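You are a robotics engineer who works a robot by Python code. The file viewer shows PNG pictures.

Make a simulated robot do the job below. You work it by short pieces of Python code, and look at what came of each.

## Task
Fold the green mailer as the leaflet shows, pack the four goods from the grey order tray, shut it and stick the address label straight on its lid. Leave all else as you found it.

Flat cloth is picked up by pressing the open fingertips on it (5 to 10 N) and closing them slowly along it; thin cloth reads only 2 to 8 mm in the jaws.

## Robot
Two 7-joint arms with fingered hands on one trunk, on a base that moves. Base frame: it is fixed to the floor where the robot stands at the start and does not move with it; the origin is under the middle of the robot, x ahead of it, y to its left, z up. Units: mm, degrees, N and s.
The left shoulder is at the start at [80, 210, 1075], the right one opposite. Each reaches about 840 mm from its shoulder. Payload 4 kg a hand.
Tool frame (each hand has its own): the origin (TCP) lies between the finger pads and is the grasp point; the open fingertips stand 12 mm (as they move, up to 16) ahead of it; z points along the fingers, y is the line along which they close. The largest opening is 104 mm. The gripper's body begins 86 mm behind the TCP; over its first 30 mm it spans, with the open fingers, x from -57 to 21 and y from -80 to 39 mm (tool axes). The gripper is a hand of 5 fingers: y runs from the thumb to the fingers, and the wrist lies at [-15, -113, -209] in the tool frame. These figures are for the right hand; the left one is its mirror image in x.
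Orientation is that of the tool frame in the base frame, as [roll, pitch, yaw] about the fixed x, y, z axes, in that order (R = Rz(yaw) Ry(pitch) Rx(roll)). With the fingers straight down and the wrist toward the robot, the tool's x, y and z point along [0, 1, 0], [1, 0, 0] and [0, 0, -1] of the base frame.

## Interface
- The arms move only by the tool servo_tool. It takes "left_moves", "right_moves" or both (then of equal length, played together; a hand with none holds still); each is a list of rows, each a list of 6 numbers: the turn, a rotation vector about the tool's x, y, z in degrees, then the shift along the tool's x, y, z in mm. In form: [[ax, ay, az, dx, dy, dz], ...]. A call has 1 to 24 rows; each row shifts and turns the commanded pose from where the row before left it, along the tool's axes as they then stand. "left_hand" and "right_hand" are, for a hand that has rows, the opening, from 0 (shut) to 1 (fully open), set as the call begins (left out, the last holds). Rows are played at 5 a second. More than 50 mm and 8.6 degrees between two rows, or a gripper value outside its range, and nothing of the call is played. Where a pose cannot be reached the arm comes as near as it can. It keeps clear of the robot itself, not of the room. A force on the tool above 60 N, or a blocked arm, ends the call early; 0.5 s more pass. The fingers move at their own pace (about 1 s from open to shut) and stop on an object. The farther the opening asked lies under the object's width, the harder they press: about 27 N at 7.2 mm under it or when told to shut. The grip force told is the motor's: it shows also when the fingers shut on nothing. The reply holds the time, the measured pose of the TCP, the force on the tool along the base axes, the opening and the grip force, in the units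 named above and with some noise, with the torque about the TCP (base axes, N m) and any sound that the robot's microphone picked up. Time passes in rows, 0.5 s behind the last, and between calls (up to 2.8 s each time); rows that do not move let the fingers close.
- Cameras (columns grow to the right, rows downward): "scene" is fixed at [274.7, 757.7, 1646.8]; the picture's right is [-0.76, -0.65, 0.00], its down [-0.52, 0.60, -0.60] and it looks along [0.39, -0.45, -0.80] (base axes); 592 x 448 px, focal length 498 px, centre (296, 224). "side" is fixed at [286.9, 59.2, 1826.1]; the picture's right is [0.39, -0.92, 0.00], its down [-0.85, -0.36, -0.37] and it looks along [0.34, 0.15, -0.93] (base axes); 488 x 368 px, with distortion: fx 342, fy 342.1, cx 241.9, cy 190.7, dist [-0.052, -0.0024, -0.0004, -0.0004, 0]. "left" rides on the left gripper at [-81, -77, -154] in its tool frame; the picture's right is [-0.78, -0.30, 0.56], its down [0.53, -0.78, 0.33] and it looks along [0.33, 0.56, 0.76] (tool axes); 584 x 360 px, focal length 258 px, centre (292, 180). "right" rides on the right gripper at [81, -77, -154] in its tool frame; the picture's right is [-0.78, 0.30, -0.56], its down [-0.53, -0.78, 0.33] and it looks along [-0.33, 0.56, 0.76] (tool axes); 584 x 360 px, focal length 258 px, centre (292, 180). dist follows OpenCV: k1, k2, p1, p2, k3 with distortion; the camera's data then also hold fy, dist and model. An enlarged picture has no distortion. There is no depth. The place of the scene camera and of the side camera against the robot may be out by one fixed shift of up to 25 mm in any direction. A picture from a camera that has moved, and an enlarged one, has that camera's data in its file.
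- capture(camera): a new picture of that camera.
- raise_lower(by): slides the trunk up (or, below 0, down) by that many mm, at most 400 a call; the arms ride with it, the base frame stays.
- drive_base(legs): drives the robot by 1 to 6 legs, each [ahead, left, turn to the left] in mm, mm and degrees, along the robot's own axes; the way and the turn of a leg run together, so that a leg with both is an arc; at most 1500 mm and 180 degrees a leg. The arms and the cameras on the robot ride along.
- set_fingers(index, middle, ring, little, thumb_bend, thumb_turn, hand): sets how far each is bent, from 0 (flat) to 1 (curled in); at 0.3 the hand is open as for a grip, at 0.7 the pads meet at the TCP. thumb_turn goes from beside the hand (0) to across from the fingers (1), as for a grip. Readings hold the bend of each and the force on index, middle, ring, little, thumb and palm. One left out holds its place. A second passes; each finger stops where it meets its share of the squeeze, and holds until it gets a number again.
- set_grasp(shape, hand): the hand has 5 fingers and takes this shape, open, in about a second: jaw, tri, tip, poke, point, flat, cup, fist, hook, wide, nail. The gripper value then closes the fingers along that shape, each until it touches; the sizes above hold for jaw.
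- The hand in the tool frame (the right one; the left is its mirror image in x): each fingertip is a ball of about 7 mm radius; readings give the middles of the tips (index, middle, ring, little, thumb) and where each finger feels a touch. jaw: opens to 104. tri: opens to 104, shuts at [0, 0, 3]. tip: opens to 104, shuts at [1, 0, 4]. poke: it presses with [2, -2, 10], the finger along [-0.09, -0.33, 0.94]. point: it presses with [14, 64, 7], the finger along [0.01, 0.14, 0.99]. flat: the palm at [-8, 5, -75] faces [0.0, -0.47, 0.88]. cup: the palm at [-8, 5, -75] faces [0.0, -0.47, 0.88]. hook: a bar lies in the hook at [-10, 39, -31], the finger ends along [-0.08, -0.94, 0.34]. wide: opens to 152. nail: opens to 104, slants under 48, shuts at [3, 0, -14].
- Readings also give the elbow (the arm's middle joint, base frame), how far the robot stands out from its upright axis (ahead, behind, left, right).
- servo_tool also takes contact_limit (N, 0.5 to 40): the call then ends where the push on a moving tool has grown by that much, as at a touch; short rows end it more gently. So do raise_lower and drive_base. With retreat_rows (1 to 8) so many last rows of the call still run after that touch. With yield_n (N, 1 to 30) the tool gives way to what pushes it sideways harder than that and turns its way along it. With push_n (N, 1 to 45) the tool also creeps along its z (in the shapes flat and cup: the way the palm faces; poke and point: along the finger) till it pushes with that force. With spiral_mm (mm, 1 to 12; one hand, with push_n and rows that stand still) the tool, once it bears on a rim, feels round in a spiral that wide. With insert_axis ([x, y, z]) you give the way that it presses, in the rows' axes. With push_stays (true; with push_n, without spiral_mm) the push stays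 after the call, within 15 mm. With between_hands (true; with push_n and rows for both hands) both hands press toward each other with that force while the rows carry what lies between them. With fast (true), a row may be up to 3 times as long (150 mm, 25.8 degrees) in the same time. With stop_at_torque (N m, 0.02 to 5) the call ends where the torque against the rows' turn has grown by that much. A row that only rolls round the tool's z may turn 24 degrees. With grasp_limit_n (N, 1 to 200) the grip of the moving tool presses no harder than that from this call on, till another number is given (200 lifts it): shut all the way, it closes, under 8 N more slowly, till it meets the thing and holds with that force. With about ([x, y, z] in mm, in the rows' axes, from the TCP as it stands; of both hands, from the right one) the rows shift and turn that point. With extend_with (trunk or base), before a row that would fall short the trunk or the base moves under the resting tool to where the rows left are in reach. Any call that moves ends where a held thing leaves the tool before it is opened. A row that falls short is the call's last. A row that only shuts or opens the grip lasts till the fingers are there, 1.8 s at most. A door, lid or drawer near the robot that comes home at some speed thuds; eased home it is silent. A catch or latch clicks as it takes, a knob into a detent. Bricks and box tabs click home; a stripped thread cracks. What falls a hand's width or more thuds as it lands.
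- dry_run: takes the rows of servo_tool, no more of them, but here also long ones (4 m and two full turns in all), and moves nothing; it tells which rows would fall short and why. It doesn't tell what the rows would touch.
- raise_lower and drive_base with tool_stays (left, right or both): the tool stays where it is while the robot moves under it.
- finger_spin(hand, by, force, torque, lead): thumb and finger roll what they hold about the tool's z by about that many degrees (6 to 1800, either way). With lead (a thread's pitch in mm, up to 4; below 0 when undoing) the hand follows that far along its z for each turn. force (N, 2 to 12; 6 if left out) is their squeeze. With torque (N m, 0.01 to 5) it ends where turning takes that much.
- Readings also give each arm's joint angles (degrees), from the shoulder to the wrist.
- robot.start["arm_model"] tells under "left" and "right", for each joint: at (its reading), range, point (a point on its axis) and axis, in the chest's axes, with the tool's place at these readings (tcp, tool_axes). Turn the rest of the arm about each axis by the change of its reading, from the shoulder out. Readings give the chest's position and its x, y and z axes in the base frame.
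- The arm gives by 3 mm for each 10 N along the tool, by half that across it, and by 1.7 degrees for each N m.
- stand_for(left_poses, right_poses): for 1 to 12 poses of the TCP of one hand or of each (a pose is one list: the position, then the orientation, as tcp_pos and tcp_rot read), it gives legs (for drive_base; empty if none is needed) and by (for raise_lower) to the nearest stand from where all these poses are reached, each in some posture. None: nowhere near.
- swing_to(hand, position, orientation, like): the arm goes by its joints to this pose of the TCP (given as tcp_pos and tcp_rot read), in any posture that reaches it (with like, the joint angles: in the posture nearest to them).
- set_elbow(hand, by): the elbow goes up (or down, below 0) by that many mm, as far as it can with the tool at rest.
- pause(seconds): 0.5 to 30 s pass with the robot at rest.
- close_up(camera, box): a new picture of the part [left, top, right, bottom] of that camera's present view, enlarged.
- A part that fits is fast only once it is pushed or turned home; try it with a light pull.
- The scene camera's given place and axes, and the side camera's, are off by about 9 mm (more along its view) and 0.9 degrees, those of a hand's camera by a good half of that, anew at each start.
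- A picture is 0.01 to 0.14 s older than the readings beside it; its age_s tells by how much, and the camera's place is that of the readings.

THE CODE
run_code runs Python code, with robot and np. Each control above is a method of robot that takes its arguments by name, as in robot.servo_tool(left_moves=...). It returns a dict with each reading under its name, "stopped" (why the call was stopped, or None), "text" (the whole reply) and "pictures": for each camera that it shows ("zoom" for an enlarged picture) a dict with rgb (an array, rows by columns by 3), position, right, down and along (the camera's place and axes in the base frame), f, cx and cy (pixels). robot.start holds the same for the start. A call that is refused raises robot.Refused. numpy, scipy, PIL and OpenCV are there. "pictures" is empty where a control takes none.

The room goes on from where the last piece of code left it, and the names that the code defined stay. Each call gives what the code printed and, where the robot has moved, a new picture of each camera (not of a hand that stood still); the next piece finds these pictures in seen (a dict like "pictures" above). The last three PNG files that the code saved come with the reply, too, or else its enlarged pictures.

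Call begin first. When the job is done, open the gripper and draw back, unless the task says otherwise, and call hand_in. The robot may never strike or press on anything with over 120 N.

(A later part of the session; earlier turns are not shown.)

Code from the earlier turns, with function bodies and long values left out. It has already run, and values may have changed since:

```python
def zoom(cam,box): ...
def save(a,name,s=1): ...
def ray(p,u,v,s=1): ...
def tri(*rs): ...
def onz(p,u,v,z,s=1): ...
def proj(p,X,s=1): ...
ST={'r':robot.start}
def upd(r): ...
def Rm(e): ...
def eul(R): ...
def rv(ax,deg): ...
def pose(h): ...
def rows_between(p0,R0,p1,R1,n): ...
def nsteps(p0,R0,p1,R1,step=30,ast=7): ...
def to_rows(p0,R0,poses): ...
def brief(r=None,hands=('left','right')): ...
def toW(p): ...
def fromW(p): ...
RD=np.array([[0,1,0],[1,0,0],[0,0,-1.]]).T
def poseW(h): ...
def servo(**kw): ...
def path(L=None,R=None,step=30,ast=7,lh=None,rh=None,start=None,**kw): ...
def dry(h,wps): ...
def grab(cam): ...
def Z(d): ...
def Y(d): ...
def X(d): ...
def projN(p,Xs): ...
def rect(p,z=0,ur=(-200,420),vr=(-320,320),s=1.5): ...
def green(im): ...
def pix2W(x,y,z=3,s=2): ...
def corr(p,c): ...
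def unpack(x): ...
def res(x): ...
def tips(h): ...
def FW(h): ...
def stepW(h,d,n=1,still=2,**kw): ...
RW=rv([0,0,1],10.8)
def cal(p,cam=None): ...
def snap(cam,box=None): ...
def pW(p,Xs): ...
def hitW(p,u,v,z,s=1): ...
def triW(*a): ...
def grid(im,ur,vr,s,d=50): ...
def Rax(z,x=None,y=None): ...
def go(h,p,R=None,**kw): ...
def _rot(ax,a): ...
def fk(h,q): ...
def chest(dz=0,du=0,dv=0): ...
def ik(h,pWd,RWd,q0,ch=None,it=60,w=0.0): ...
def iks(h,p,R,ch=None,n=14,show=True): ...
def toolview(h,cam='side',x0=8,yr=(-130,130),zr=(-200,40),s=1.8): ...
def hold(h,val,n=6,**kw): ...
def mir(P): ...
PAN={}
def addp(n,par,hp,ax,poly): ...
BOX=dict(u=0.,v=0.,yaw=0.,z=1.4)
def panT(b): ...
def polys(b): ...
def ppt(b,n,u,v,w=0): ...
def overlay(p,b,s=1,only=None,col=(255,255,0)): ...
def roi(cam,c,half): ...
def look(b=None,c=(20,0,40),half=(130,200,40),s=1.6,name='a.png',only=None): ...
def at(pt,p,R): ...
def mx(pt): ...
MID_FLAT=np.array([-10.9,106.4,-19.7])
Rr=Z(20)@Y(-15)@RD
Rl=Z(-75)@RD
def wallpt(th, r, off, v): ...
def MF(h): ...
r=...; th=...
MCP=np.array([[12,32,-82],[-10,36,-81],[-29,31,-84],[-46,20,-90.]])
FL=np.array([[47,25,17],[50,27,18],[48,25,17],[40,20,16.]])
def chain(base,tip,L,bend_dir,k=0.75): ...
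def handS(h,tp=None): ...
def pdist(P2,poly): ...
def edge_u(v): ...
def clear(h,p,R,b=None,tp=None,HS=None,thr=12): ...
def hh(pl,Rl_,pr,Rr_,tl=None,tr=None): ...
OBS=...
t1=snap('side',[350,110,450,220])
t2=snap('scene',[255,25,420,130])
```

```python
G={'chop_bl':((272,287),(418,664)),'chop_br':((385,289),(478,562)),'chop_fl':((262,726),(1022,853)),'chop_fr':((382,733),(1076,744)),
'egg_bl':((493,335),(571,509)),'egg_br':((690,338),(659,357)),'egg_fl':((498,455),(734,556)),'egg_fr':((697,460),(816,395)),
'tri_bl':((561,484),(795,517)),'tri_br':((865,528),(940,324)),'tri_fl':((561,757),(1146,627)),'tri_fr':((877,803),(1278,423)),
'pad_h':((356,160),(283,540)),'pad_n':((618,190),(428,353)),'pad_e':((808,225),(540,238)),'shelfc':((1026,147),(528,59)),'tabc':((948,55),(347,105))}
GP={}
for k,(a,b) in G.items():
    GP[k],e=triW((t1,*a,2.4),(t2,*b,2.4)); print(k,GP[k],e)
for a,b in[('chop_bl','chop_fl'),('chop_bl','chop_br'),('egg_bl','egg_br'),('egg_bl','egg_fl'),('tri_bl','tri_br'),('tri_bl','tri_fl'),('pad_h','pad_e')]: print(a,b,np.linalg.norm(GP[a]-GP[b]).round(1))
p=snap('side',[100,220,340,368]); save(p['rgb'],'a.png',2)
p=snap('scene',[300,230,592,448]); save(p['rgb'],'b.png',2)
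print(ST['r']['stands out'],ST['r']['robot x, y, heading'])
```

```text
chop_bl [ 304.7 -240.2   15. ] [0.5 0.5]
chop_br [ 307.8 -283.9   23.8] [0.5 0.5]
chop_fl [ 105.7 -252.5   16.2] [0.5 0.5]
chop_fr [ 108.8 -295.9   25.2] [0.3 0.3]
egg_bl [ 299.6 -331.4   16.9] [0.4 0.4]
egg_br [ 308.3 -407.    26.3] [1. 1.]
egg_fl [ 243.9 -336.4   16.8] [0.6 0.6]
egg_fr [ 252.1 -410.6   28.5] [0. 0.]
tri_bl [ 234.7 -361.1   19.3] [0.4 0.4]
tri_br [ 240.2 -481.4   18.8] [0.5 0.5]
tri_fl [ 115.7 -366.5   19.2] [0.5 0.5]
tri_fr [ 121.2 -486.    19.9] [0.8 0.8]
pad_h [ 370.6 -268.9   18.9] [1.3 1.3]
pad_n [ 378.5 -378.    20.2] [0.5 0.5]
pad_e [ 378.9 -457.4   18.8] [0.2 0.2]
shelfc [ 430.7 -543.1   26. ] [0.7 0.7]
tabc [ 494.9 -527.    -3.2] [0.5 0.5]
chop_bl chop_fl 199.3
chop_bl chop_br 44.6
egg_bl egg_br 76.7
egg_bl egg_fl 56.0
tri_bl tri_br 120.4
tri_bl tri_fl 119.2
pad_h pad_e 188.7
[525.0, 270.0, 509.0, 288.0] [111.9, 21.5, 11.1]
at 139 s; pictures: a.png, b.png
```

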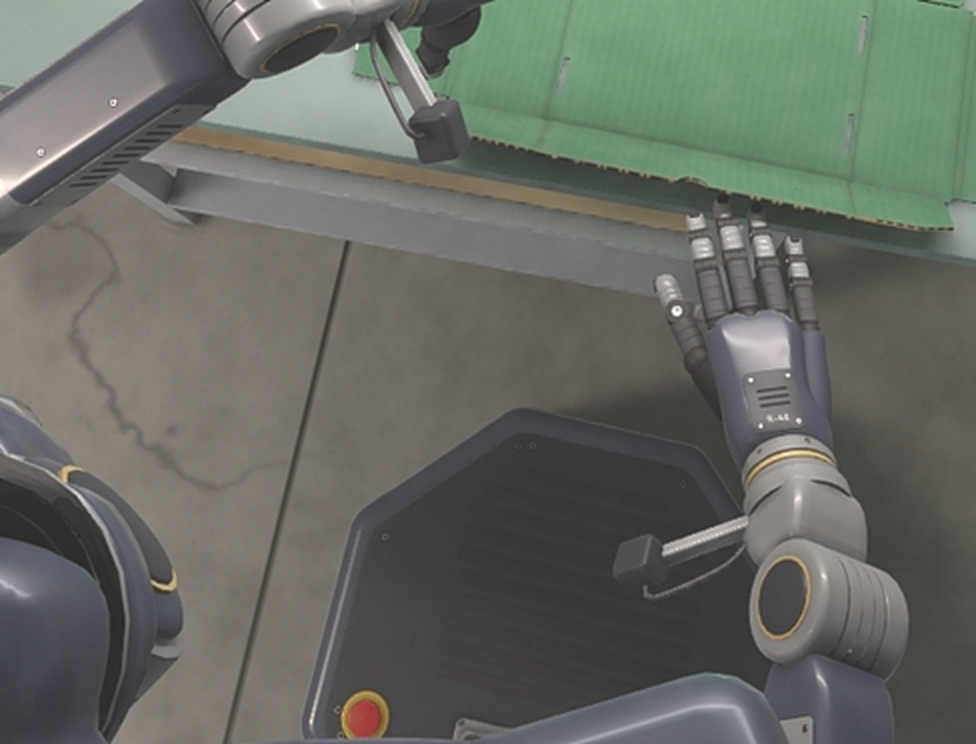

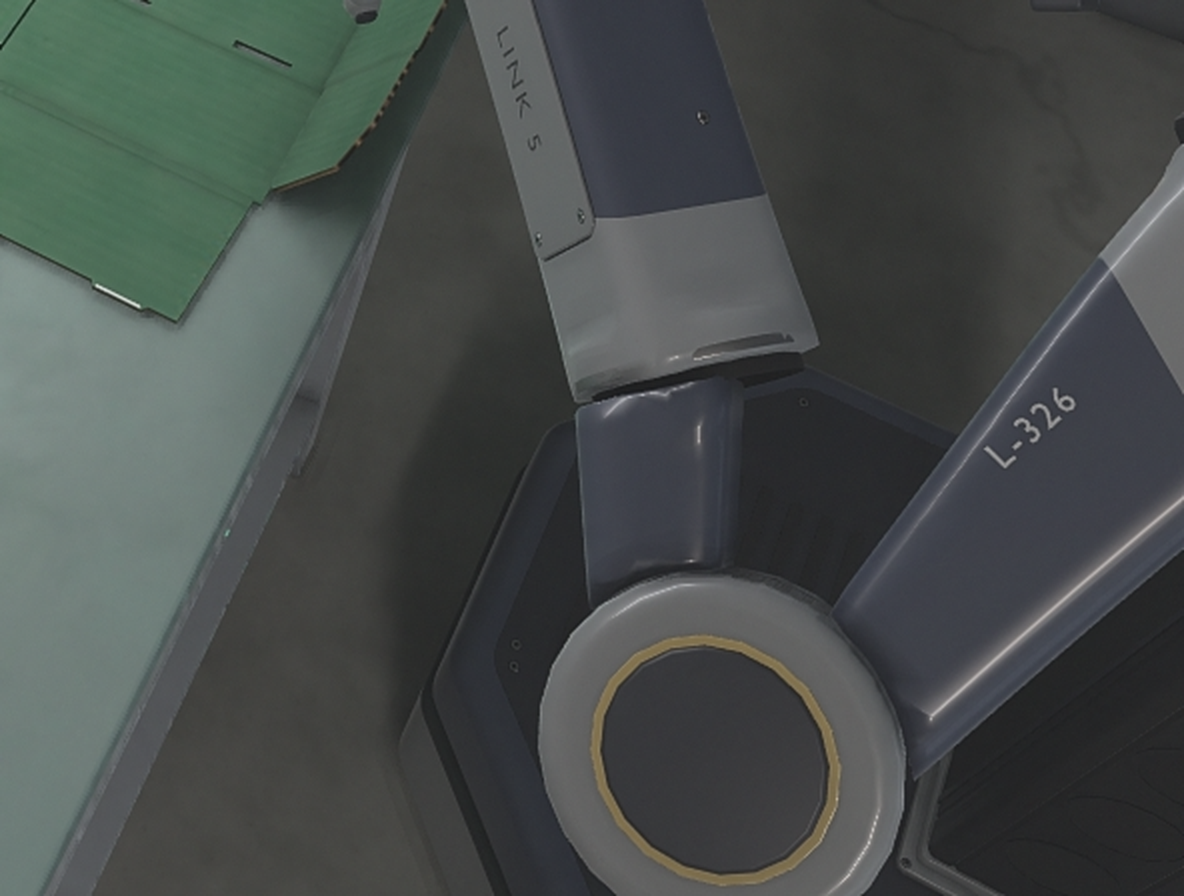

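```python
OBS['tray']=((90,-520,0),(420,-235,30)); OBS['shelf']=((-700,-900,-800),(600,-540,1200))
print(path(R=[at(MID_FLAT,(-165,-60,50),Rr),at(MID_FLAT,(-150,-140,160),Rr)])['stopped'])
TP={'cup15':[[9.2,80.1,-7.8],[-10.8,84.8,-3.7],[-29.7,81.4,-8.6],[-47.5,67.1,-26.5],[41.3,55.6,-47.4]],
'flat':[[12.1,96.2,-25.1],[-10.9,106.4,-19.7],[-33.2,98.1,-24.4],[-55.4,76.4,-36.4],[41.3,55.6,-47.4]],
'poke':[[3.2,-2.1,2.3],[-8.4,-4.4,-46.8],[-25.3,-6.8,-54.5],[-37.7,-8.9,-60.7],[6.5,-3.8,-41.1]],
'point':[[13.8,61.7,-0.2],[-10.6,-6.3,-57.3],[-24.9,-10.6,-61.0],[-37.1,-10.1,-66.4],[17.7,29.4,-27.2]],
'jaw':[[5.9,58.5,2.7],[-10.9,58.6,4.3],[-28.3,58.9,0.1],[-43.0,56.3,-19.6],[-0.3,-59.5,2.6]]}
def tp(h,n): return np.array([mx(t) for t in TP[n]]) if h=='left' else np.array(TP[n])
FDIR=np.array([0,0.755,0.656]); PALM=np.array([0,-0.656,0.755])
def Rflat(fdir,palm):
    f=np.array(fdir,float);f/=np.linalg.norm(f);n=np.array(palm,float);n-=f*(n@f);n/=np.linalg.norm(n)
    A=np.array([FDIR/np.linalg.norm(FDIR),PALM/np.linalg.norm(PALM)]);A=np.vstack([A,np.cross(A[0],A[1])]).T
    return np.array([f,n,np.cross(f,n)]).T@A.T
MID15=np.array([-10.8,84.8,-3.7])
def lidpose(b,r=125,v=-95,off=9,tilt=8,roll=None):
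    Rp,t=panT(b)['lid']; n=Rp[:,2]; p=Rp@np.array([76+r,v,-off])+t
    n2=n if roll is None else Y(-roll)@np.array([0,0,1.])
    f=np.array([0,1,0.])*np.cos(np.radians(tilt))-np.sin(np.radians(tilt))*np.array([0,0,1.])
    return at(MID15,p,Rflat(f+np.array([0.12,0,0]),n2))
b0=dict(BOX,pitch=-25,B=-8,lid=-4,F=38); b0['u']=-77+77*np.cos(np.radians(25)); b0['z']=1.4+77*np.sin(np.radians(25))
for du,dz in[(90,-100),(90,-170)]:
  ch=chest(dz=dz,du=du); print(ch[0])
  for b in [b0]+[dict(BOX,B=a,lid=8) for a in(45,80,120)]:
    p,R=lidpose(b); print(b.get('B'),p,clear('right',p,R,b,tp('right','cup15'))); iks('right',p,R,ch,n=6)
```

```text
None
[-418.5   24.   342.9]
-8 [ 175.1 -147.1  157.8] {'B': (6.4, 'lit3'), 'lid': (-0.7, 'idx3'), 'eBR': (7.1, 'lit1'), 'DR': (-8.4, 'th3'), 'tray': (16.5, 'wrist')}
   [  34   61  -70   24  -28   97 -122] margin 18 elbow [-134. -345.  192.] 
   [  26   55  -21   24  108 -104   64] margin 11 elbow [-133. -295.  154.] 
   [  18   54   14   24   78 -110   65] margin 5 elbow [-118. -254.  152.] cur
45 [ 119.4 -144.7  140.2] {'B': (10.7, 'lit3'), 'lid': (-0.8, 'idx3'), 'eBR': (11.0, 'lit3'), 'DR': (-9.5, 'th3'), 'tray': (21.9, 'wrist')}
   [  27   54  -22   26  103 -109   24] margin 6 elbow [-136. -297.  152.] cur
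80 [  35.  -146.9  145.2] {'lid': (-0.5, 'idx3'), 'DR': (-7.7, 'th2')}
   [  52   80 -117   58    0   85  155] margin 17 elbow [-169. -430.  301.] 
   [  49   49  -55   58  121 -101    2] margin 14 elbow [-209. -363.  138.] 
120 [ -44.9 -153.1   92.2] {'lid': (0.3, 'idx3'), 'DR': (-9.0, 'th2')}
   [  71   74 -109   81  -25   74  126] margin 36 elbow [-264. -466.  265.] 
   [ 73  45 -75  81 119 -93 -34] margin 22 elbow [-295. -392.  129.] 
   [-106  -56   91   81  -49   85  141] margin 1 elbow [-292. -430.  173.] 
   [-106  -49  100   81  123  -90  -35] margin 1 elbow [-295. -406.  143.] cur
[-418.5   24.   272.9]
-8 [ 175.1 -147.1  157.8] {'B': (6.4, 'lit3'), 'lid': (-0.7, 'idx3'), 'eBR': (7.1, 'lit1'), 'DR': (-8.4, 'th3'), 'tray': (16.5, 'wrist')}
   [  38   60  -54   38  -42   94 -107] margin 21 elbow [-148. -353.  113.] 
   [  37   84 -129   38 -148  -91   49] margin 16 elbow [-110. -378.  254.] 
   [  26   54  -13   38  105 -103   79] margin 12 elbow [-135. -290.   79.] cur
45 [ 119.4 -144.7  140.2] {'B': (10.7, 'lit3'), 'lid': (-0.8, 'idx3'), 'eBR': (11.0, 'lit3'), 'DR': (-9.5, 'th3'), 'tray': (21.9, 'wrist')}
   [  39   61  -57   39  -44   99 -147] margin 16 elbow [-150. -360.  118.] 
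   [  33   56  -33   39  116 -105   37] margin 10 elbow [-145. -324.   91.] cur
80 [  35.  -146.9  145.2] {'lid': (-0.5, 'idx3'), 'DR': (-7.7, 'th2')}
   [  50   53  -51   65  124 -100   13] margin 15 elbow [-200. -373.   84.] 
   [  53   91 -118   65    8   84  159] margin 13 elbow [-175. -437.  288.] 
   [  48   52  -47   65  -59  102 -166] margin 6 elbow [-198. -363.   76.] 
120 [ -44.9 -153.1   92.2] {'lid': (0.3, 'idx3'), 'DR': (-9.0, 'th2')}
   [  73   82 -104   87  -20   74  132] margin 34 elbow [-270. -476.  236.] 
   [ 70  49 -66  87 121 -95 -22] margin 20 elbow [-281. -399.   69.]
at 142 s; pictures: scene, right, side
```

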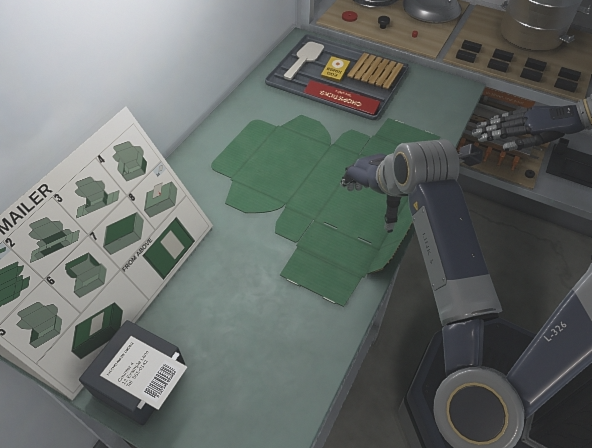

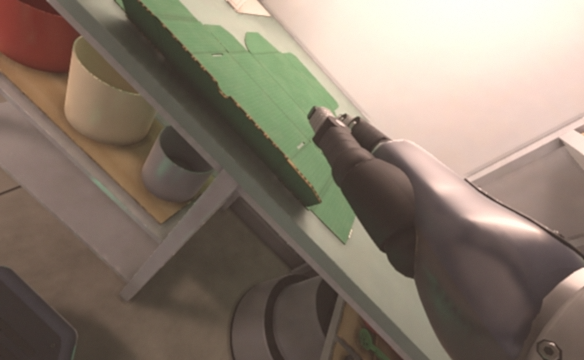

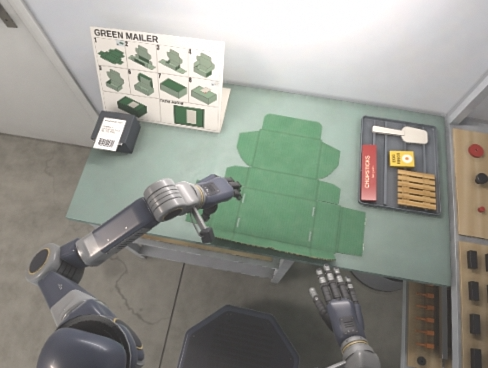

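```python
MIDJ=np.array([-10.9,58.6,4.3])
def lidpose(b,r=135,v=-112,off=9,roll=None,out=10):
    Rp,t=panT(b)['lid']; n=Rp[:,2]; p=Rp@np.array([76+r,v,-off])+t
    ang=np.degrees(np.arctan2(-n[0],n[2])); roll=min(ang,70) if roll is None else roll
    n2=Y(-roll)@np.array([0,0,1.])
    zt=np.array([0,1,0.])*np.cos(np.radians(out))+n2*np.sin(np.radians(out))
    return at(MIDJ,p,Rax(zt,y=-n2))
B1=dict(BOX,u=-30,v=50)
def tilted(b,a,**kw):
    b=dict(b,pitch=-a,**kw); b['u']=b['u']-77+77*np.cos(np.radians(a)); b['z']=1.4+77*np.sin(np.radians(a)); return b
b0=tilted(B1,20,B=-8,lid=-4,F=38)
for du,dz in[(70,-50),(70,-120)]:
  ch=chest(dz=dz,du=du,dv=30); print(ch[0])
  for b in [b0]+[dict(B1,B=a,lid=8) for a in(35,80,120)]:
    p,R=lidpose(b); print(b.get('B'),p,clear('right',p,R,b,tp('right','jaw'))); iks('right',p,R,ch,n=6)
```

```text
[-438.5   54.   392.9]
-8 [173.7 -76.4 126.8] {'lid': (1.6, 'mid3'), 'DR': (-8.6, 'idx1')}
   [ 27  56 -38  33  94 -90  74] margin 25 elbow [-151. -276.  213.] 
   [  11   54   19   33   46 -103   70] margin 12 elbow [-131. -192.  201.] cur
35 [126.7 -76.4 127.7] {'lid': (1.6, 'mid3'), 'DR': (-8.6, 'idx1')}
   [ 36  37 -31  60  88 -81  49] margin 34 elbow [-232. -261.  142.] 
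   [ 21  34  -3  60  72 -90  48] margin 25 elbow [-219. -211.  133.] cur
   [ -14   63   97   60  -10 -111   14] margin 4 elbow [-104.  -69.  261.] 
80 [ 20.5 -76.4 164.6] {'lid': (1.5, 'rng3'), 'DR': (-8.0, 'lit3')}
   [ 19  13   8  89  80 -93  29] margin 22 elbow [-313. -169.   96.] cur
   [-99 -35  97  89 113 -63  26] margin 8 elbow [-354. -325.  145.] 
120 [-71.  -76.4 149. ] {'lid': (1.6, 'mid3'), 'DR': (-5.7, 'rng1')}
   [-56 -20  73 102  99 -80  25] margin 35 elbow [-437. -236.  114.] cur
   [  43   -3   -8  102   82 -101   25] margin 14 elbow [-387. -134.   94.] 
[-438.5   54.   322.9]
-8 [173.7 -76.4 126.8] {'lid': (1.6, 'mid3'), 'DR': (-8.6, 'idx1')}
   [ 37  68 -70  43 -55  82 -99] margin 33 elbow [-150. -337.  206.] 
   [ 33  62 -50  43 106 -89  85] margin 26 elbow [-151. -310.  171.] 
   [  17   55   -3   43   67 -104   84] margin 11 elbow [-136. -226.  136.] cur
   [  -5   81  102   43  -40 -112   50] margin 3 elbow [ -67. -108.  279.] 
35 [126.7 -76.4 127.7] {'lid': (1.6, 'mid3'), 'DR': (-8.6, 'idx1')}
   [ 29  38 -17  69  80 -89  60] margin 26 elbow [-214. -244.   75.] cur
   [  43   96 -137   69 -147  -54    8] margin 10 elbow [-152. -368.  371.] 
   [ -12   87  119   69  -44 -110    3] margin 5 elbow [-71. -74. 315.] 
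80 [ 20.5 -76.4 164.6] {'lid': (1.5, 'rng3'), 'DR': (-8.0, 'lit3')}
   [ 68  27 -55  97  98 -76  43] margin 39 elbow [-328. -279.   50.] 
   [  56   22  -39   97  -88   83 -137] margin 32 elbow [-316. -243.   39.] 
   [ 32  18  -8  97  84 -92  43] margin 23 elbow [-298. -198.   32.] cur
120 [-71.  -76.4 149. ] {'lid': (1.6, 'mid3'), 'DR': (-5.7, 'rng1')}
   [-68 -25  86 111 103 -77  39] margin 36 elbow [-426. -270.   53.] cur
   [ -68  -26   86  111  -77   76 -141] margin 31 elbow [-426. -271.   53.] 
   [  52    2  -18  111   86 -101   40] margin 14 elbow [-369. -154.   23.] 
   [  24    2   11  111  -95  102 -140] margin 13 elbow [-366. -149.   23.]
at 142 s; pictures: none, as the robot has not moved
```

```python
upd(robot.set_grasp(shape='jaw',hand='right'))
go('right',(-170,-240,190),Z(30)@RD)
r=upd(robot.drive_base(legs=[[70,30,0]])); print(r['stopped'],chest()[0])
r=upd(robot.raise_lower(by=-45)); print(chest()[0]); brief()
Rl=Z(-70)@RD
r=path(L=[((0,0,100),Rl),((0,0,20),Rl)])
r=servo(left_moves=[[0]*6]*8,push_n=5); brief(r,['left'])
p,R=poseW('left'); d=R.T@np.array([-25,50,0])/8
r=servo(left_moves=[[0,0,0,*map(float,d)]]*8,push_n=5); brief(r,['left']); print(tips('left')[[1,4]])
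r=stepW('left',[0,0,60],n=3,still=0)
upd(robot.set_grasp(shape='poke',hand='left'))
go('left',(-60,220,150),Z(-50)@RD)
BOX.update(u=-23,v=50)
look(BOX,c=(20,50,40),half=(170,230,40))
```

```text
None [-433.8   54.4  443.1]
[-433.9   53.6  397.7]
L W [ 10.9 180.1 125.7] rot [-179.8    0.1   61. ] F [-0.4  0.1  1.4] w 90.1 ff [0.1, 0.0, 0.1, 0.0, 0.1, 0.0] j [58, 57, -82, 113, 56, -72, 8]
R W [-100.5 -209.2  147.3] rot [-179.8    0.2  130.4] F [-0.2 -0.1 -0.4] w 94.9 ff [0.1, 0.1, 0.0, 0.0, 0.1, 0.0] j [-77, -41, 101, 132, 64, -91, -15]
L W [ 0.8 -1.8 12.2] rot [179.7   0.1  30.6] F [-0.6 -0.6  4.2] w 90.2 ff [0.0, 4.2, 0.1, 0.0, 0.2, 0.0] j [25, 51, -87, 88, 58, -54, -12]
L W [-24.   46.6  13.1] rot [179.2   0.1  30.6] F [ 0.9 -1.9  6.2] w 87.1 ff [0.0, 5.7, 0.0, 0.1, 0.1, 0.1] j [40, 48, -93, 97, 57, -55, -16]
[[  3.2   2.1   9.7]
 [-41.9  95.    9.9]]
at 160 s; pictures: scene, right, left, side, a.png
```

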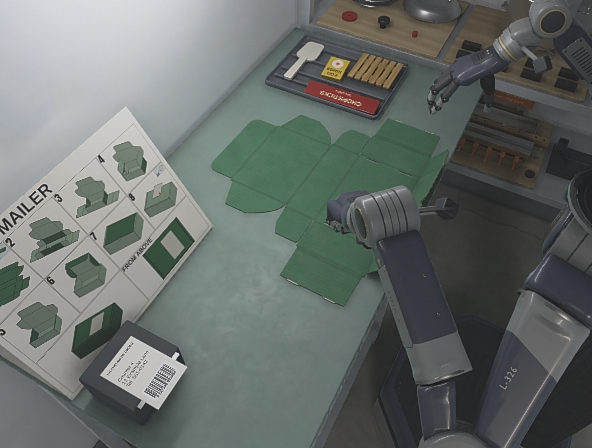

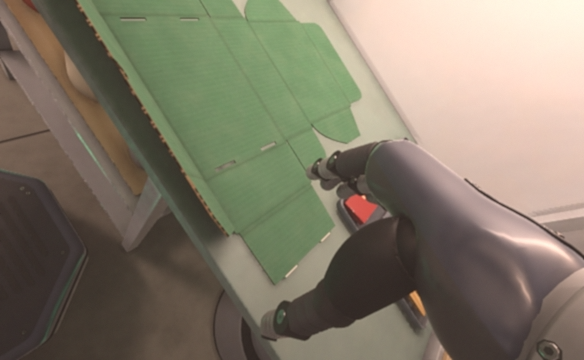

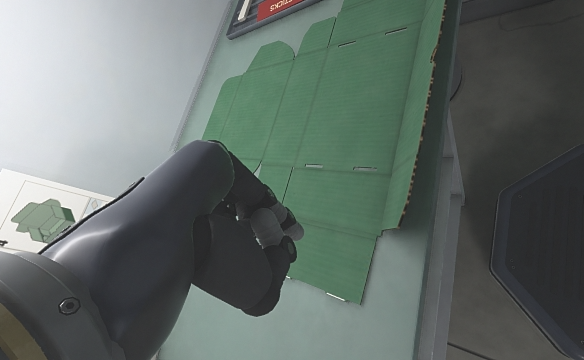

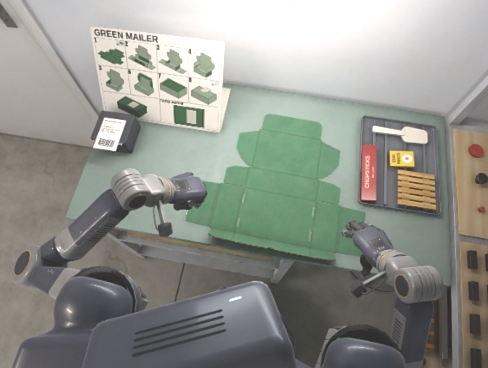

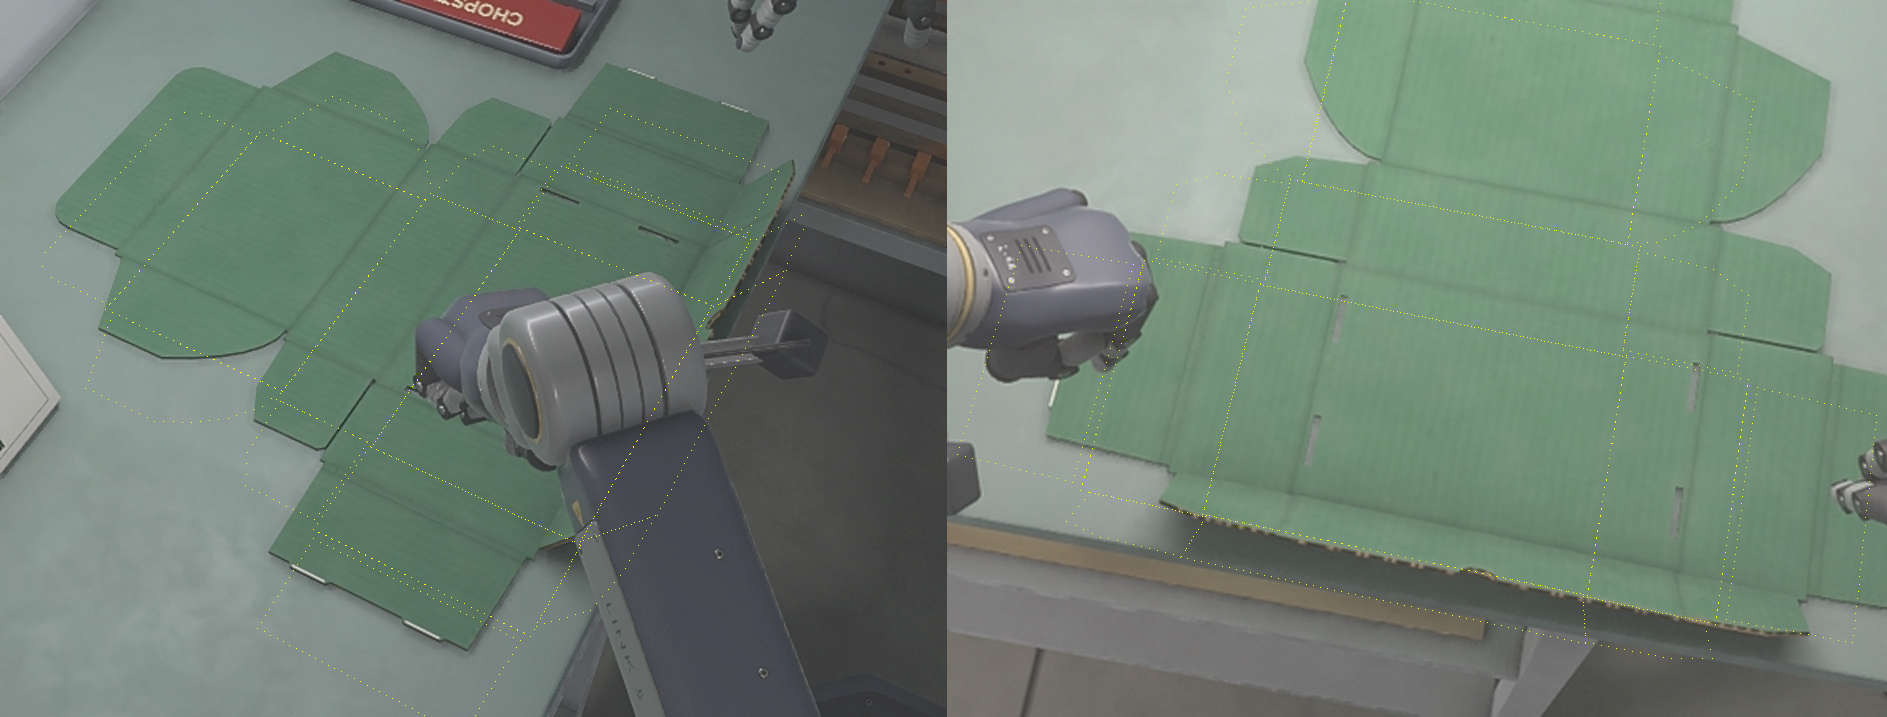

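```python
BOX.update(u=0.5,v=0,F=57)
def fw(b,th,r,v,off=0): return ppt(dict(b,F=th),'F',-77-r,v,-off)
for th,pit in[(57,33),(25,45)]:
    p=fw(BOX,th,60,85); R=Y(-pit)@RD
    print(th,p); iks('left',p,R,n=6)
    print(dry('left',[(p+[-20,30,70],R),(p,R),(p+[-25,50,0],R)]).split('\n')[0])
Rs=Rflat((np.cos(np.radians(-50)),np.sin(np.radians(-50)),-0.1),(0,0,-1))
p,R=at(mx(MID_FLAT),(-100,70,70),Rs); iks('left',p,R,n=6); print(dry('left',[(p+[0,0,50],R),(p,R),(p+[-20,0,-45],R)]).split('\n')[0])
```

```text
57 [-109.2   85.    51.7]
   [-40 -25 -25 116 -77 -65  77] margin 31 elbow [-463.  362.  133.] 
   [  41   33 -142  116  -49 -104   97] margin 5 elbow [-233.  388.  153.] cur
   [ 29 -61 -42 116  41  11 -76] margin 5 elbow [-599.  142.  264.] 
left hand would fall short: row 1, 3 (row 1: the arm would meet the robot's body; short by 66.0 mm and 30.0 degrees; another posture of the arm reaches the last pose; with extend_with the robot looks for a place from which the rows are in reach)
25 [-130.9   85.    26.8]
   [-17 -37 -36 103  65  53 -74] margin 29 elbow [-539.  330.  166.] 
   [ 15 -54 -36 103  20  33 -44] margin 12 elbow [-603.  210.  231.] 
every row is in reach
   [ -7 -41   9 110 -90  49  78] margin 25 elbow [-570.  286.  185.] 
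every row is in reach
at 162 s; pictures: scene, side
```

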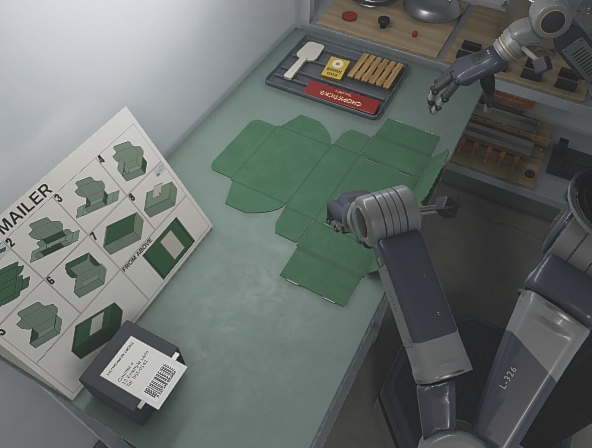

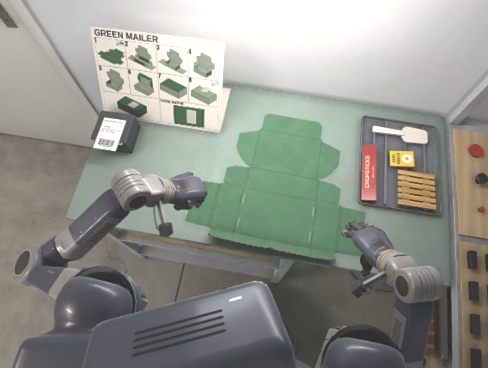

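```python
upd(robot.set_grasp(shape='jaw',hand='left')); hold('left',0.35,5); TP['jaw35']=[mx(t) for t in ST['r']['left_fingertips']]; print(TP['jaw35'])
for lean in(25,40):
  for pit in(25,33):
    p=fw(BOX,57,58,60); R=Y(-pit)@X(-lean)@RD; n=panT(BOX)['F'][0]
    up=-n[:,0]
    print(lean,pit,clear('left',p,R,BOX,thr=25))
    print(dry('left',[(p+up*45+[0,40,30],R),(p+up*45,R),(p,R),(p+[-25,50,0],R),(fw(dict(BOX,u=-25,v=50),22,58,60),Y(-pit-12)@X(-lean)@RD)]).split('\n')[0])
```

```text
[array([ 5.6, 25.4,  3.6]), array([-11. ,  26.6,   3.7]), array([-27.2,  25.9,  -0.1]), array([-42. ,  28.4, -12.3]), array([ -0.2, -25.4,   3.4])]
25 25 {'F': (15.4, 'rng3'), 'eFL': (17.7, 'lit2')}
left hand would fall short: row 2 (row 2: the arm would meet the robot's body; short by 11.0 mm and 0.0 degrees; another posture of the arm reaches the last pose; with extend_with the robot looks for a place from which the rows are in reach)
25 33 {'F': (15.4, 'lit2'), 'eFL': (15.6, 'lit2')}
left hand would fall short: row 1, 2, 3, 4, 5 (row 1: joint 1, 3 at its end (1 is at the shoulder); short by 46.0 mm and 19.0 degrees; another posture of the arm reaches the last pose; with extend_with the robot looks for a place from which the rows are in reach)
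40 25 {'F': (14.5, 'rng3'), 'eFL': (14.8, 'lit1')}
left hand would fall short: row 2 (row 2: the arm would meet the robot's body; short by 47.0 mm and 0.0 degrees; another posture of the arm reaches the last pose; with extend_with the robot looks for a place from which the rows are in reach)
40 33 {'F': (15.7, 'lit2'), 'eFL': (12.9, 'lit1')}
left hand would fall short: row 2 (row 2: the arm would meet the robot's body; short by 37.0 mm and 0.0 degrees; another posture of the arm reaches the last pose; with extend_with the robot looks for a place from which the rows are in reach)
at 168 s; pictures: scene, left, side
```

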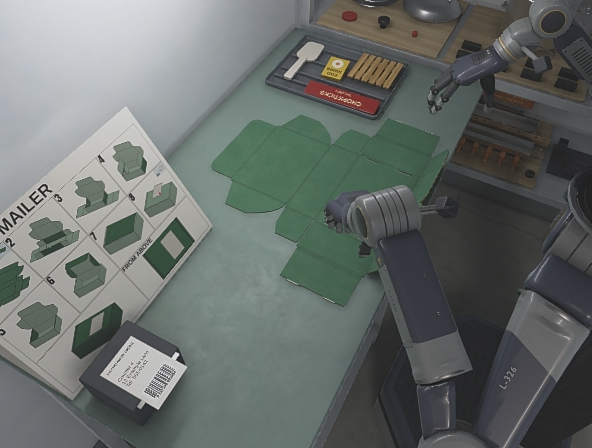

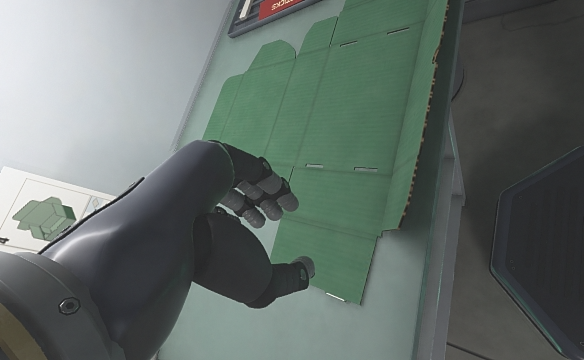

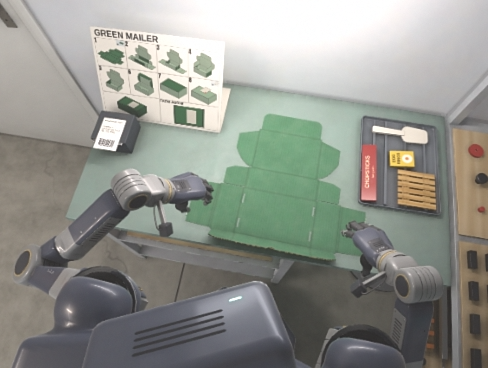

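```python
R=Y(-27)@X(-25)@RD; p=fw(BOX,57,58,85)
wp=[(p+up*50+[15,60,15],R),(p+up*36+[0,25,0],R),(p,R)]
t=dry('left',wp+[(p+[-25,50,0],R),(fw(dict(BOX,u=-25,v=50),22,58,85),Y(-39)@X(-25)@RD)]); print(t.split('\n')[0])
for q,_ in wp: print(clear('left',q,R,BOX,thr=25))
if t.startswith('every'):
    path(L=wp[:2]); path(L=wp[2:],step=12); r=hold('left',0,7,grasp_limit_n=12); brief(r,['left'])
    look(BOX,c=(20,50,40),half=(170,230,40))
```

```text
left hand would fall short: row 2, 3, 4, 5 (row 2: the arm would meet the robot's body; short by 46.0 mm and 1.0 degrees; another posture of the arm reaches the last pose; with extend_with the robot looks for a place from which the rows are in reach)
{}
{'F': (18.4, 'mid3'), 'eFL': (17.2, 'rng3')}
{'F': (15.9, 'rng3'), 'eFL': (16.4, 'rng3')}
at 170 s; pictures: scene, side
```

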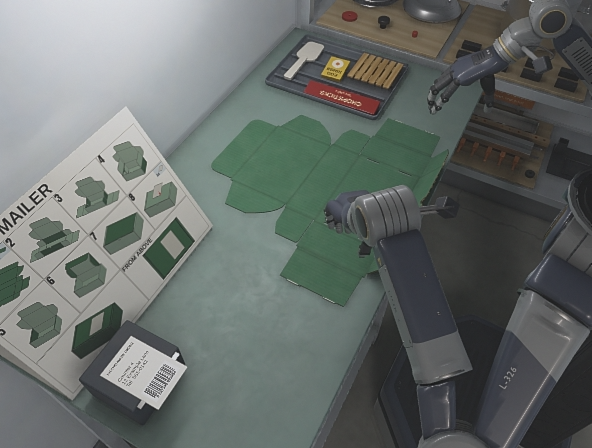

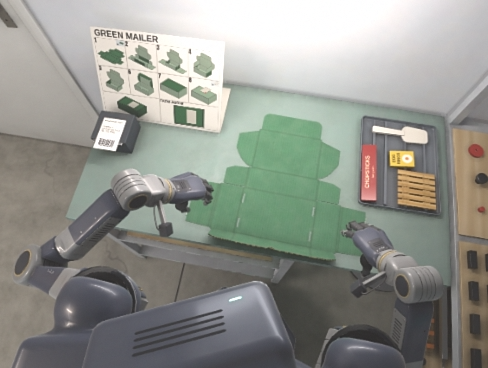

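```python
upd(robot.raise_lower(by=50)); go('left',(-70,230,130),Z(-20)@X(-15)@RD); brief()
for lean,pit in[(25,27),(40,27),(10,27)]:
    R=Y(-pit)@X(-lean)@RD; p=fw(BOX,57,58,85)
    wp=[(p+up*50+[15,60,15],R),(p+up*36+[0,25,0],R),(p,R)]
    t=dry('left',wp+[(p+[-25,50,0],R),(fw(dict(BOX,u=-25,v=50),22,58,85),Y(-12)@R)]); print(t.split('\n')[0])
    iks('left',p,R,n=8)
```

```text
L W [-71.3 230.1 129.6] rot [-179.8   15.5   80.9] F [ 0.1 -0.2  0.3] w 37.4 ff [0.0, 0.0, 0.0, 0.1, 0.0, 0.0] j [98, 42, -103, 124, 53, -69, 10]
R W [-100.3 -209.4  195.3] rot [-179.8    0.2  130.4] F [ 0.8 -0.1 -1.8] w 94.9 ff [0.1, 0.0, 0.0, 0.0, 0.0, 0.0] j [-77, -41, 101, 132, 64, -91, -14]
left hand would fall short: row 1, 2, 3, 4, 5 (row 1: joint 1, 3 at its end (1 is at the shoulder); short by 37.0 mm and 12.0 degrees; another posture of the arm reaches the last pose; with extend_with the robot looks for a place from which the rows are in reach)
   [-42 -37  -3 112 110  23 -80] margin 29 elbow [-503.  394.  218.] 
   [-23 -38 -10 112 -63 -12  84] margin 28 elbow [-542.  343.  222.] 
   [ -7 -40 -16 112 -16  -5  30] margin 26 elbow [-565.  293.  230.] 
   [  23  -48  -22  112 -111   20  109] margin 18 elbow [-577.  179.  257.] 
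left hand would fall short: row 1, 2, 3, 4, 5 (row 1: joint 1, 3 at its end (1 is at the shoulder); short by 32.0 mm and 12.0 degrees; another posture of the arm reaches the last pose; with extend_with the robot looks for a place from which the rows are in reach)
   [-24 -38   1 107 -60  10  94] margin 28 elbow [-542.  343.  222.] 
   [-35 -38   5 107 -14   6  53] margin 28 elbow [-524.  378.  223.] 
   [ 22 -41 -13 107  84 -39 -71] margin 25 elbow [-558.  188.  233.] 
left hand would fall short: row 1, 2, 3, 4, 5 (row 1: joint 1, 3 at its end (1 is at the shoulder); short by 43.0 mm and 15.0 degrees; another posture of the arm reaches the last pose; with extend_with the robot looks for a place from which the rows are in reach)
   [-27 -32 -21 112 -70 -39  80] margin 34 elbow [-514.  348.  203.] 
   [ 26 -52 -34 112 -15  -4  -4] margin 14 elbow [-585.  166.  274.]
at 175 s; pictures: scene, right, left, side
```

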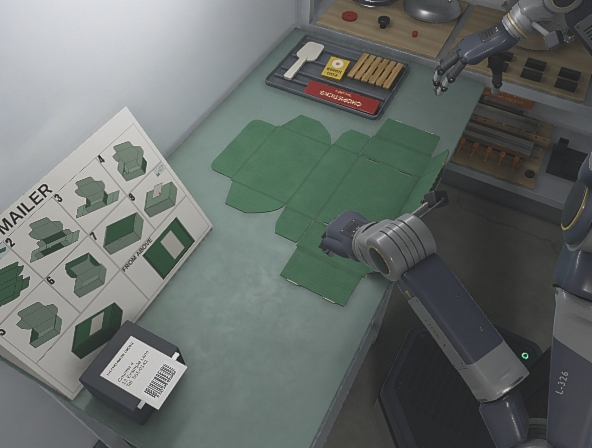

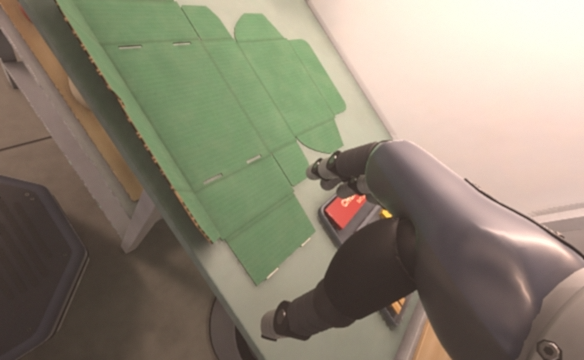

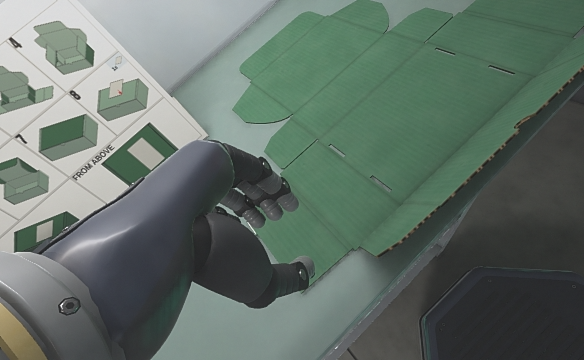

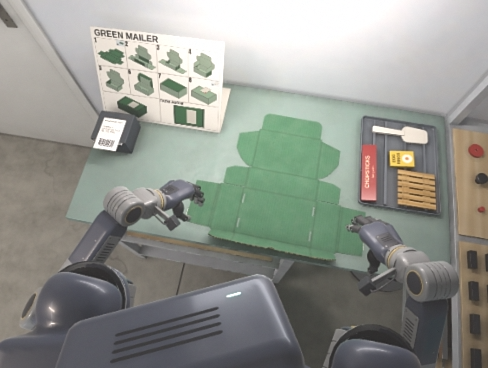

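```python
def swing(h,p,R,like=None):
    kw=dict(hand=h,position=[float(x) for x in fromW(p)],orientation=[float(x) for x in eul(RW@R)])
    if like is not None: kw['like']=[float(x) for x in like]
    r=upd(robot.swing_to(**kw)); brief(r,[h]); print('elbow',toW(r[h+'_elbow'])); return r
R=Y(-27)@X(-25)@RD
go('left',(-60,240,190),Z(-15)@Y(-10)@X(-15)@RD)
o=iks('left',(-80,200,170),R)
q,e,m,el=ik('left',(-80,200,170),R,[-10,-20,-5,120,-20,-20,30],w=0.0); print(q,e,el)
swing('left',(-80,200,170),R,q)
p=fw(BOX,57,58,85); wp=[(p+up*50+[15,60,15],R),(p+up*36+[0,25,0],R),(p,R)]
t=dry('left',wp+[(p+[-25,50,0],R),(fw(dict(BOX,u=-25,v=50),22,58,85),Y(-12)@R)]); print(t.split('\n')[0])
```

```text
[-45 -50  32 135  19 -21  29] margin 12 elbow [-537.  427.  266.] 
   [-24 -42  24 135  43 -31  -5] margin 12 elbow [-558.  344.  235.] 
   [ 28 -36  -4 135  53 -55 -37] margin 12 elbow [-529.  177.  214.] 
   [ -42  -48   31  135 -155   23 -158] margin 9 elbow [-542.  414.  260.] 
[-37.2 -46.6  29.1 134.9  30.7 -24.3  13.2] 0.0005452798857176827 [-548.3  395.8  252.1]
L W [-80.2 200.1 170.4] rot [150.6  22.2  88.9] F [-0.4 -0.2  0.1] w 37.4 ff [0.1, 0.0, 0.0, 0.0, 0.1, 0.0] j [-36, -47, 29, 135, 32, -23, 11]
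elbow [-548.   394.6  255.2]
every row is in reach
at 185 s; pictures: scene, left, side
```

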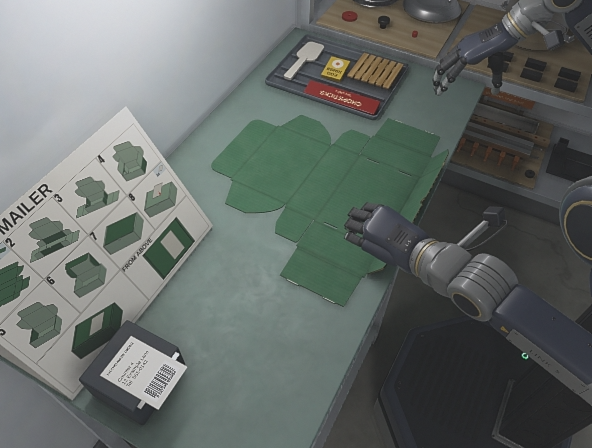

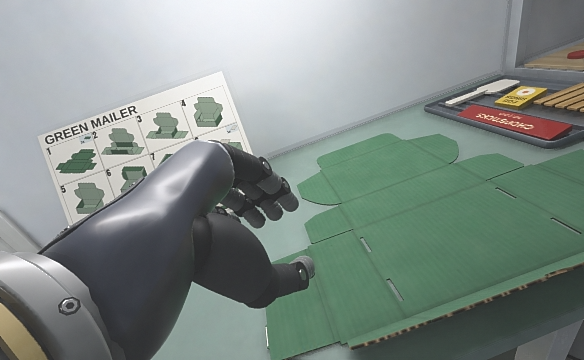

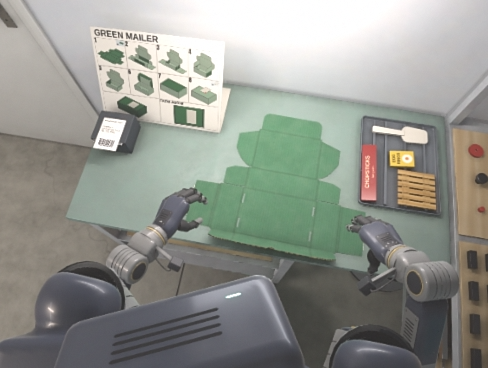

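```python
path(L=wp[:2]); path(L=wp[2:],step=12); r=hold('left',0,7,grasp_limit_n=12); brief(r,['left'])
r=path(L=[(p+[-25,50,0],R)],step=6); brief(r,['left'])
BOX.update(u=-24.5,v=50)
look(BOX,c=(20,50,40),half=(170,230,40))
```

```text
L W [-109.8   86.3   51.1] rot [150.9  21.6  88.9] F [ 0.3  0.3 -0.4] w 0.6 ff [5.7, 2.8, 1.2, 1.0, 10.5, 0.0] j [-3, -42, -17, 112, 9, -4, 2]
L W [-132.5  133.    48.2] rot [150.7  22.1  88.6] F [-0.1 -0.8  2.1] w 0.5 ff [5.9, 3.7, 2.1, 1.4, 11.1, 0.0] j [-20, -48, -2, 114, 15, 2, 7]
at 194 s; pictures: scene, left, side, a.png
```

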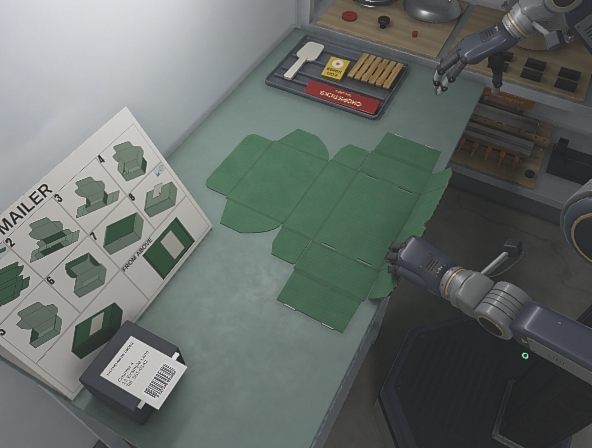

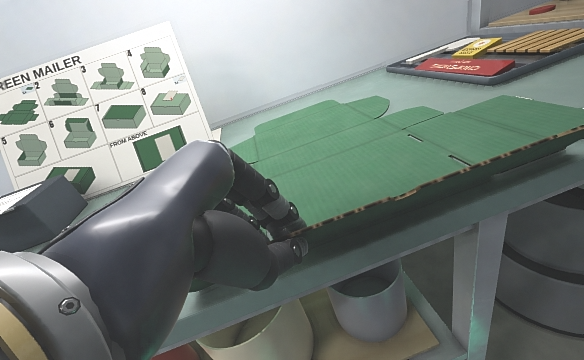

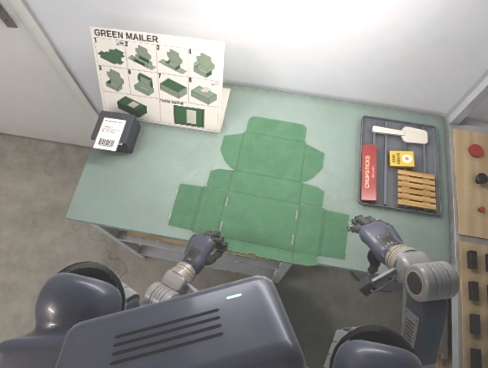

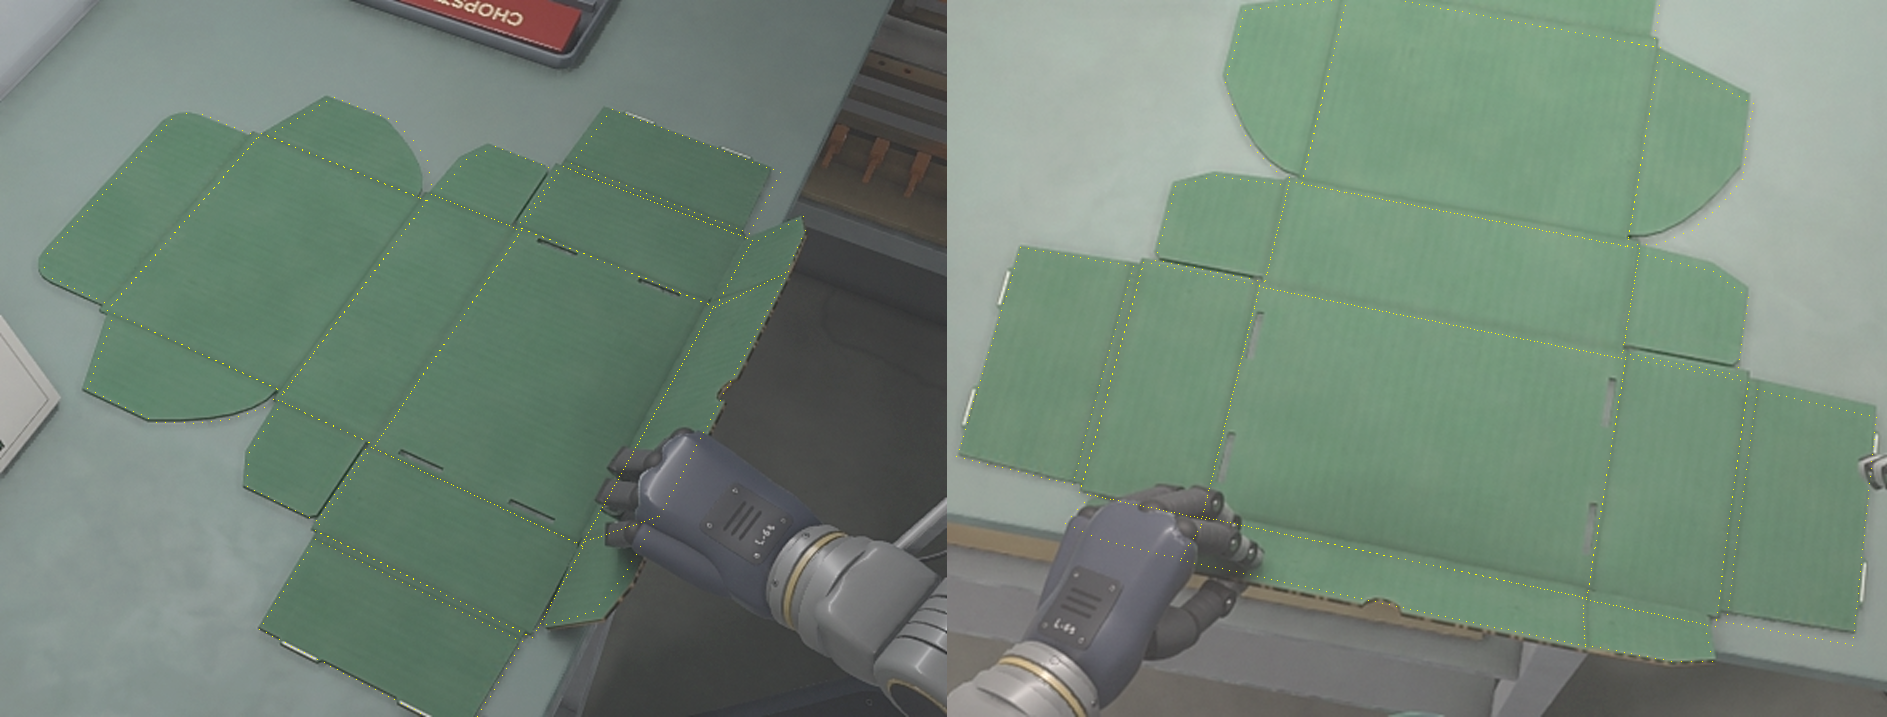

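```python
BOX.update(u=-21.5,v=49.5,yaw=0.8)
p0,R0=poseW('left'); c=ppt(BOX,'base',-77,85)
def rotabout(p,R,c,ax,a): Q=rv(ax,a); return c+Q@(p-c),Q@R
wp=[]
for a in (10,20,30):
    q,_=rotabout(p0,R0,c,(0,1,0),-a); wp.append((q,Y(-a*0.7)@R0))
print(dry('left',wp).split('\n')[0])
r=path(L=wp,step=5,ast=3); upd(robot.pause(seconds=0.6)); brief(hands=['left']); print(MF('left'))
def tilted(b,a,**kw):
    c=ppt(b,'base',-77,0); b=dict(b,pitch=-a,**kw); d=c-ppt(b,'base',-77,0); b['u']+=d[0];b['v']+=d[1];b['z']+=d[2]; return b
look(tilted(BOX,12,F=38,B=-7,lid=-4),c=(60,50,40),half=(190,230,40))
```

```text
every row is in reach
L W [-151.7  135.8   29. ] rot [128.8  16.3  81.3] F [-1.1 -0.2  5.3] w 0.0 ff [5.9, 4.3, 4.0, 1.8, 11.5, 0.0] j [-23, -46, -5, 93, 10, 42, 5]
[-0.2 -0.3  4.8]
at 199 s; pictures: scene, left, side, a.png
```

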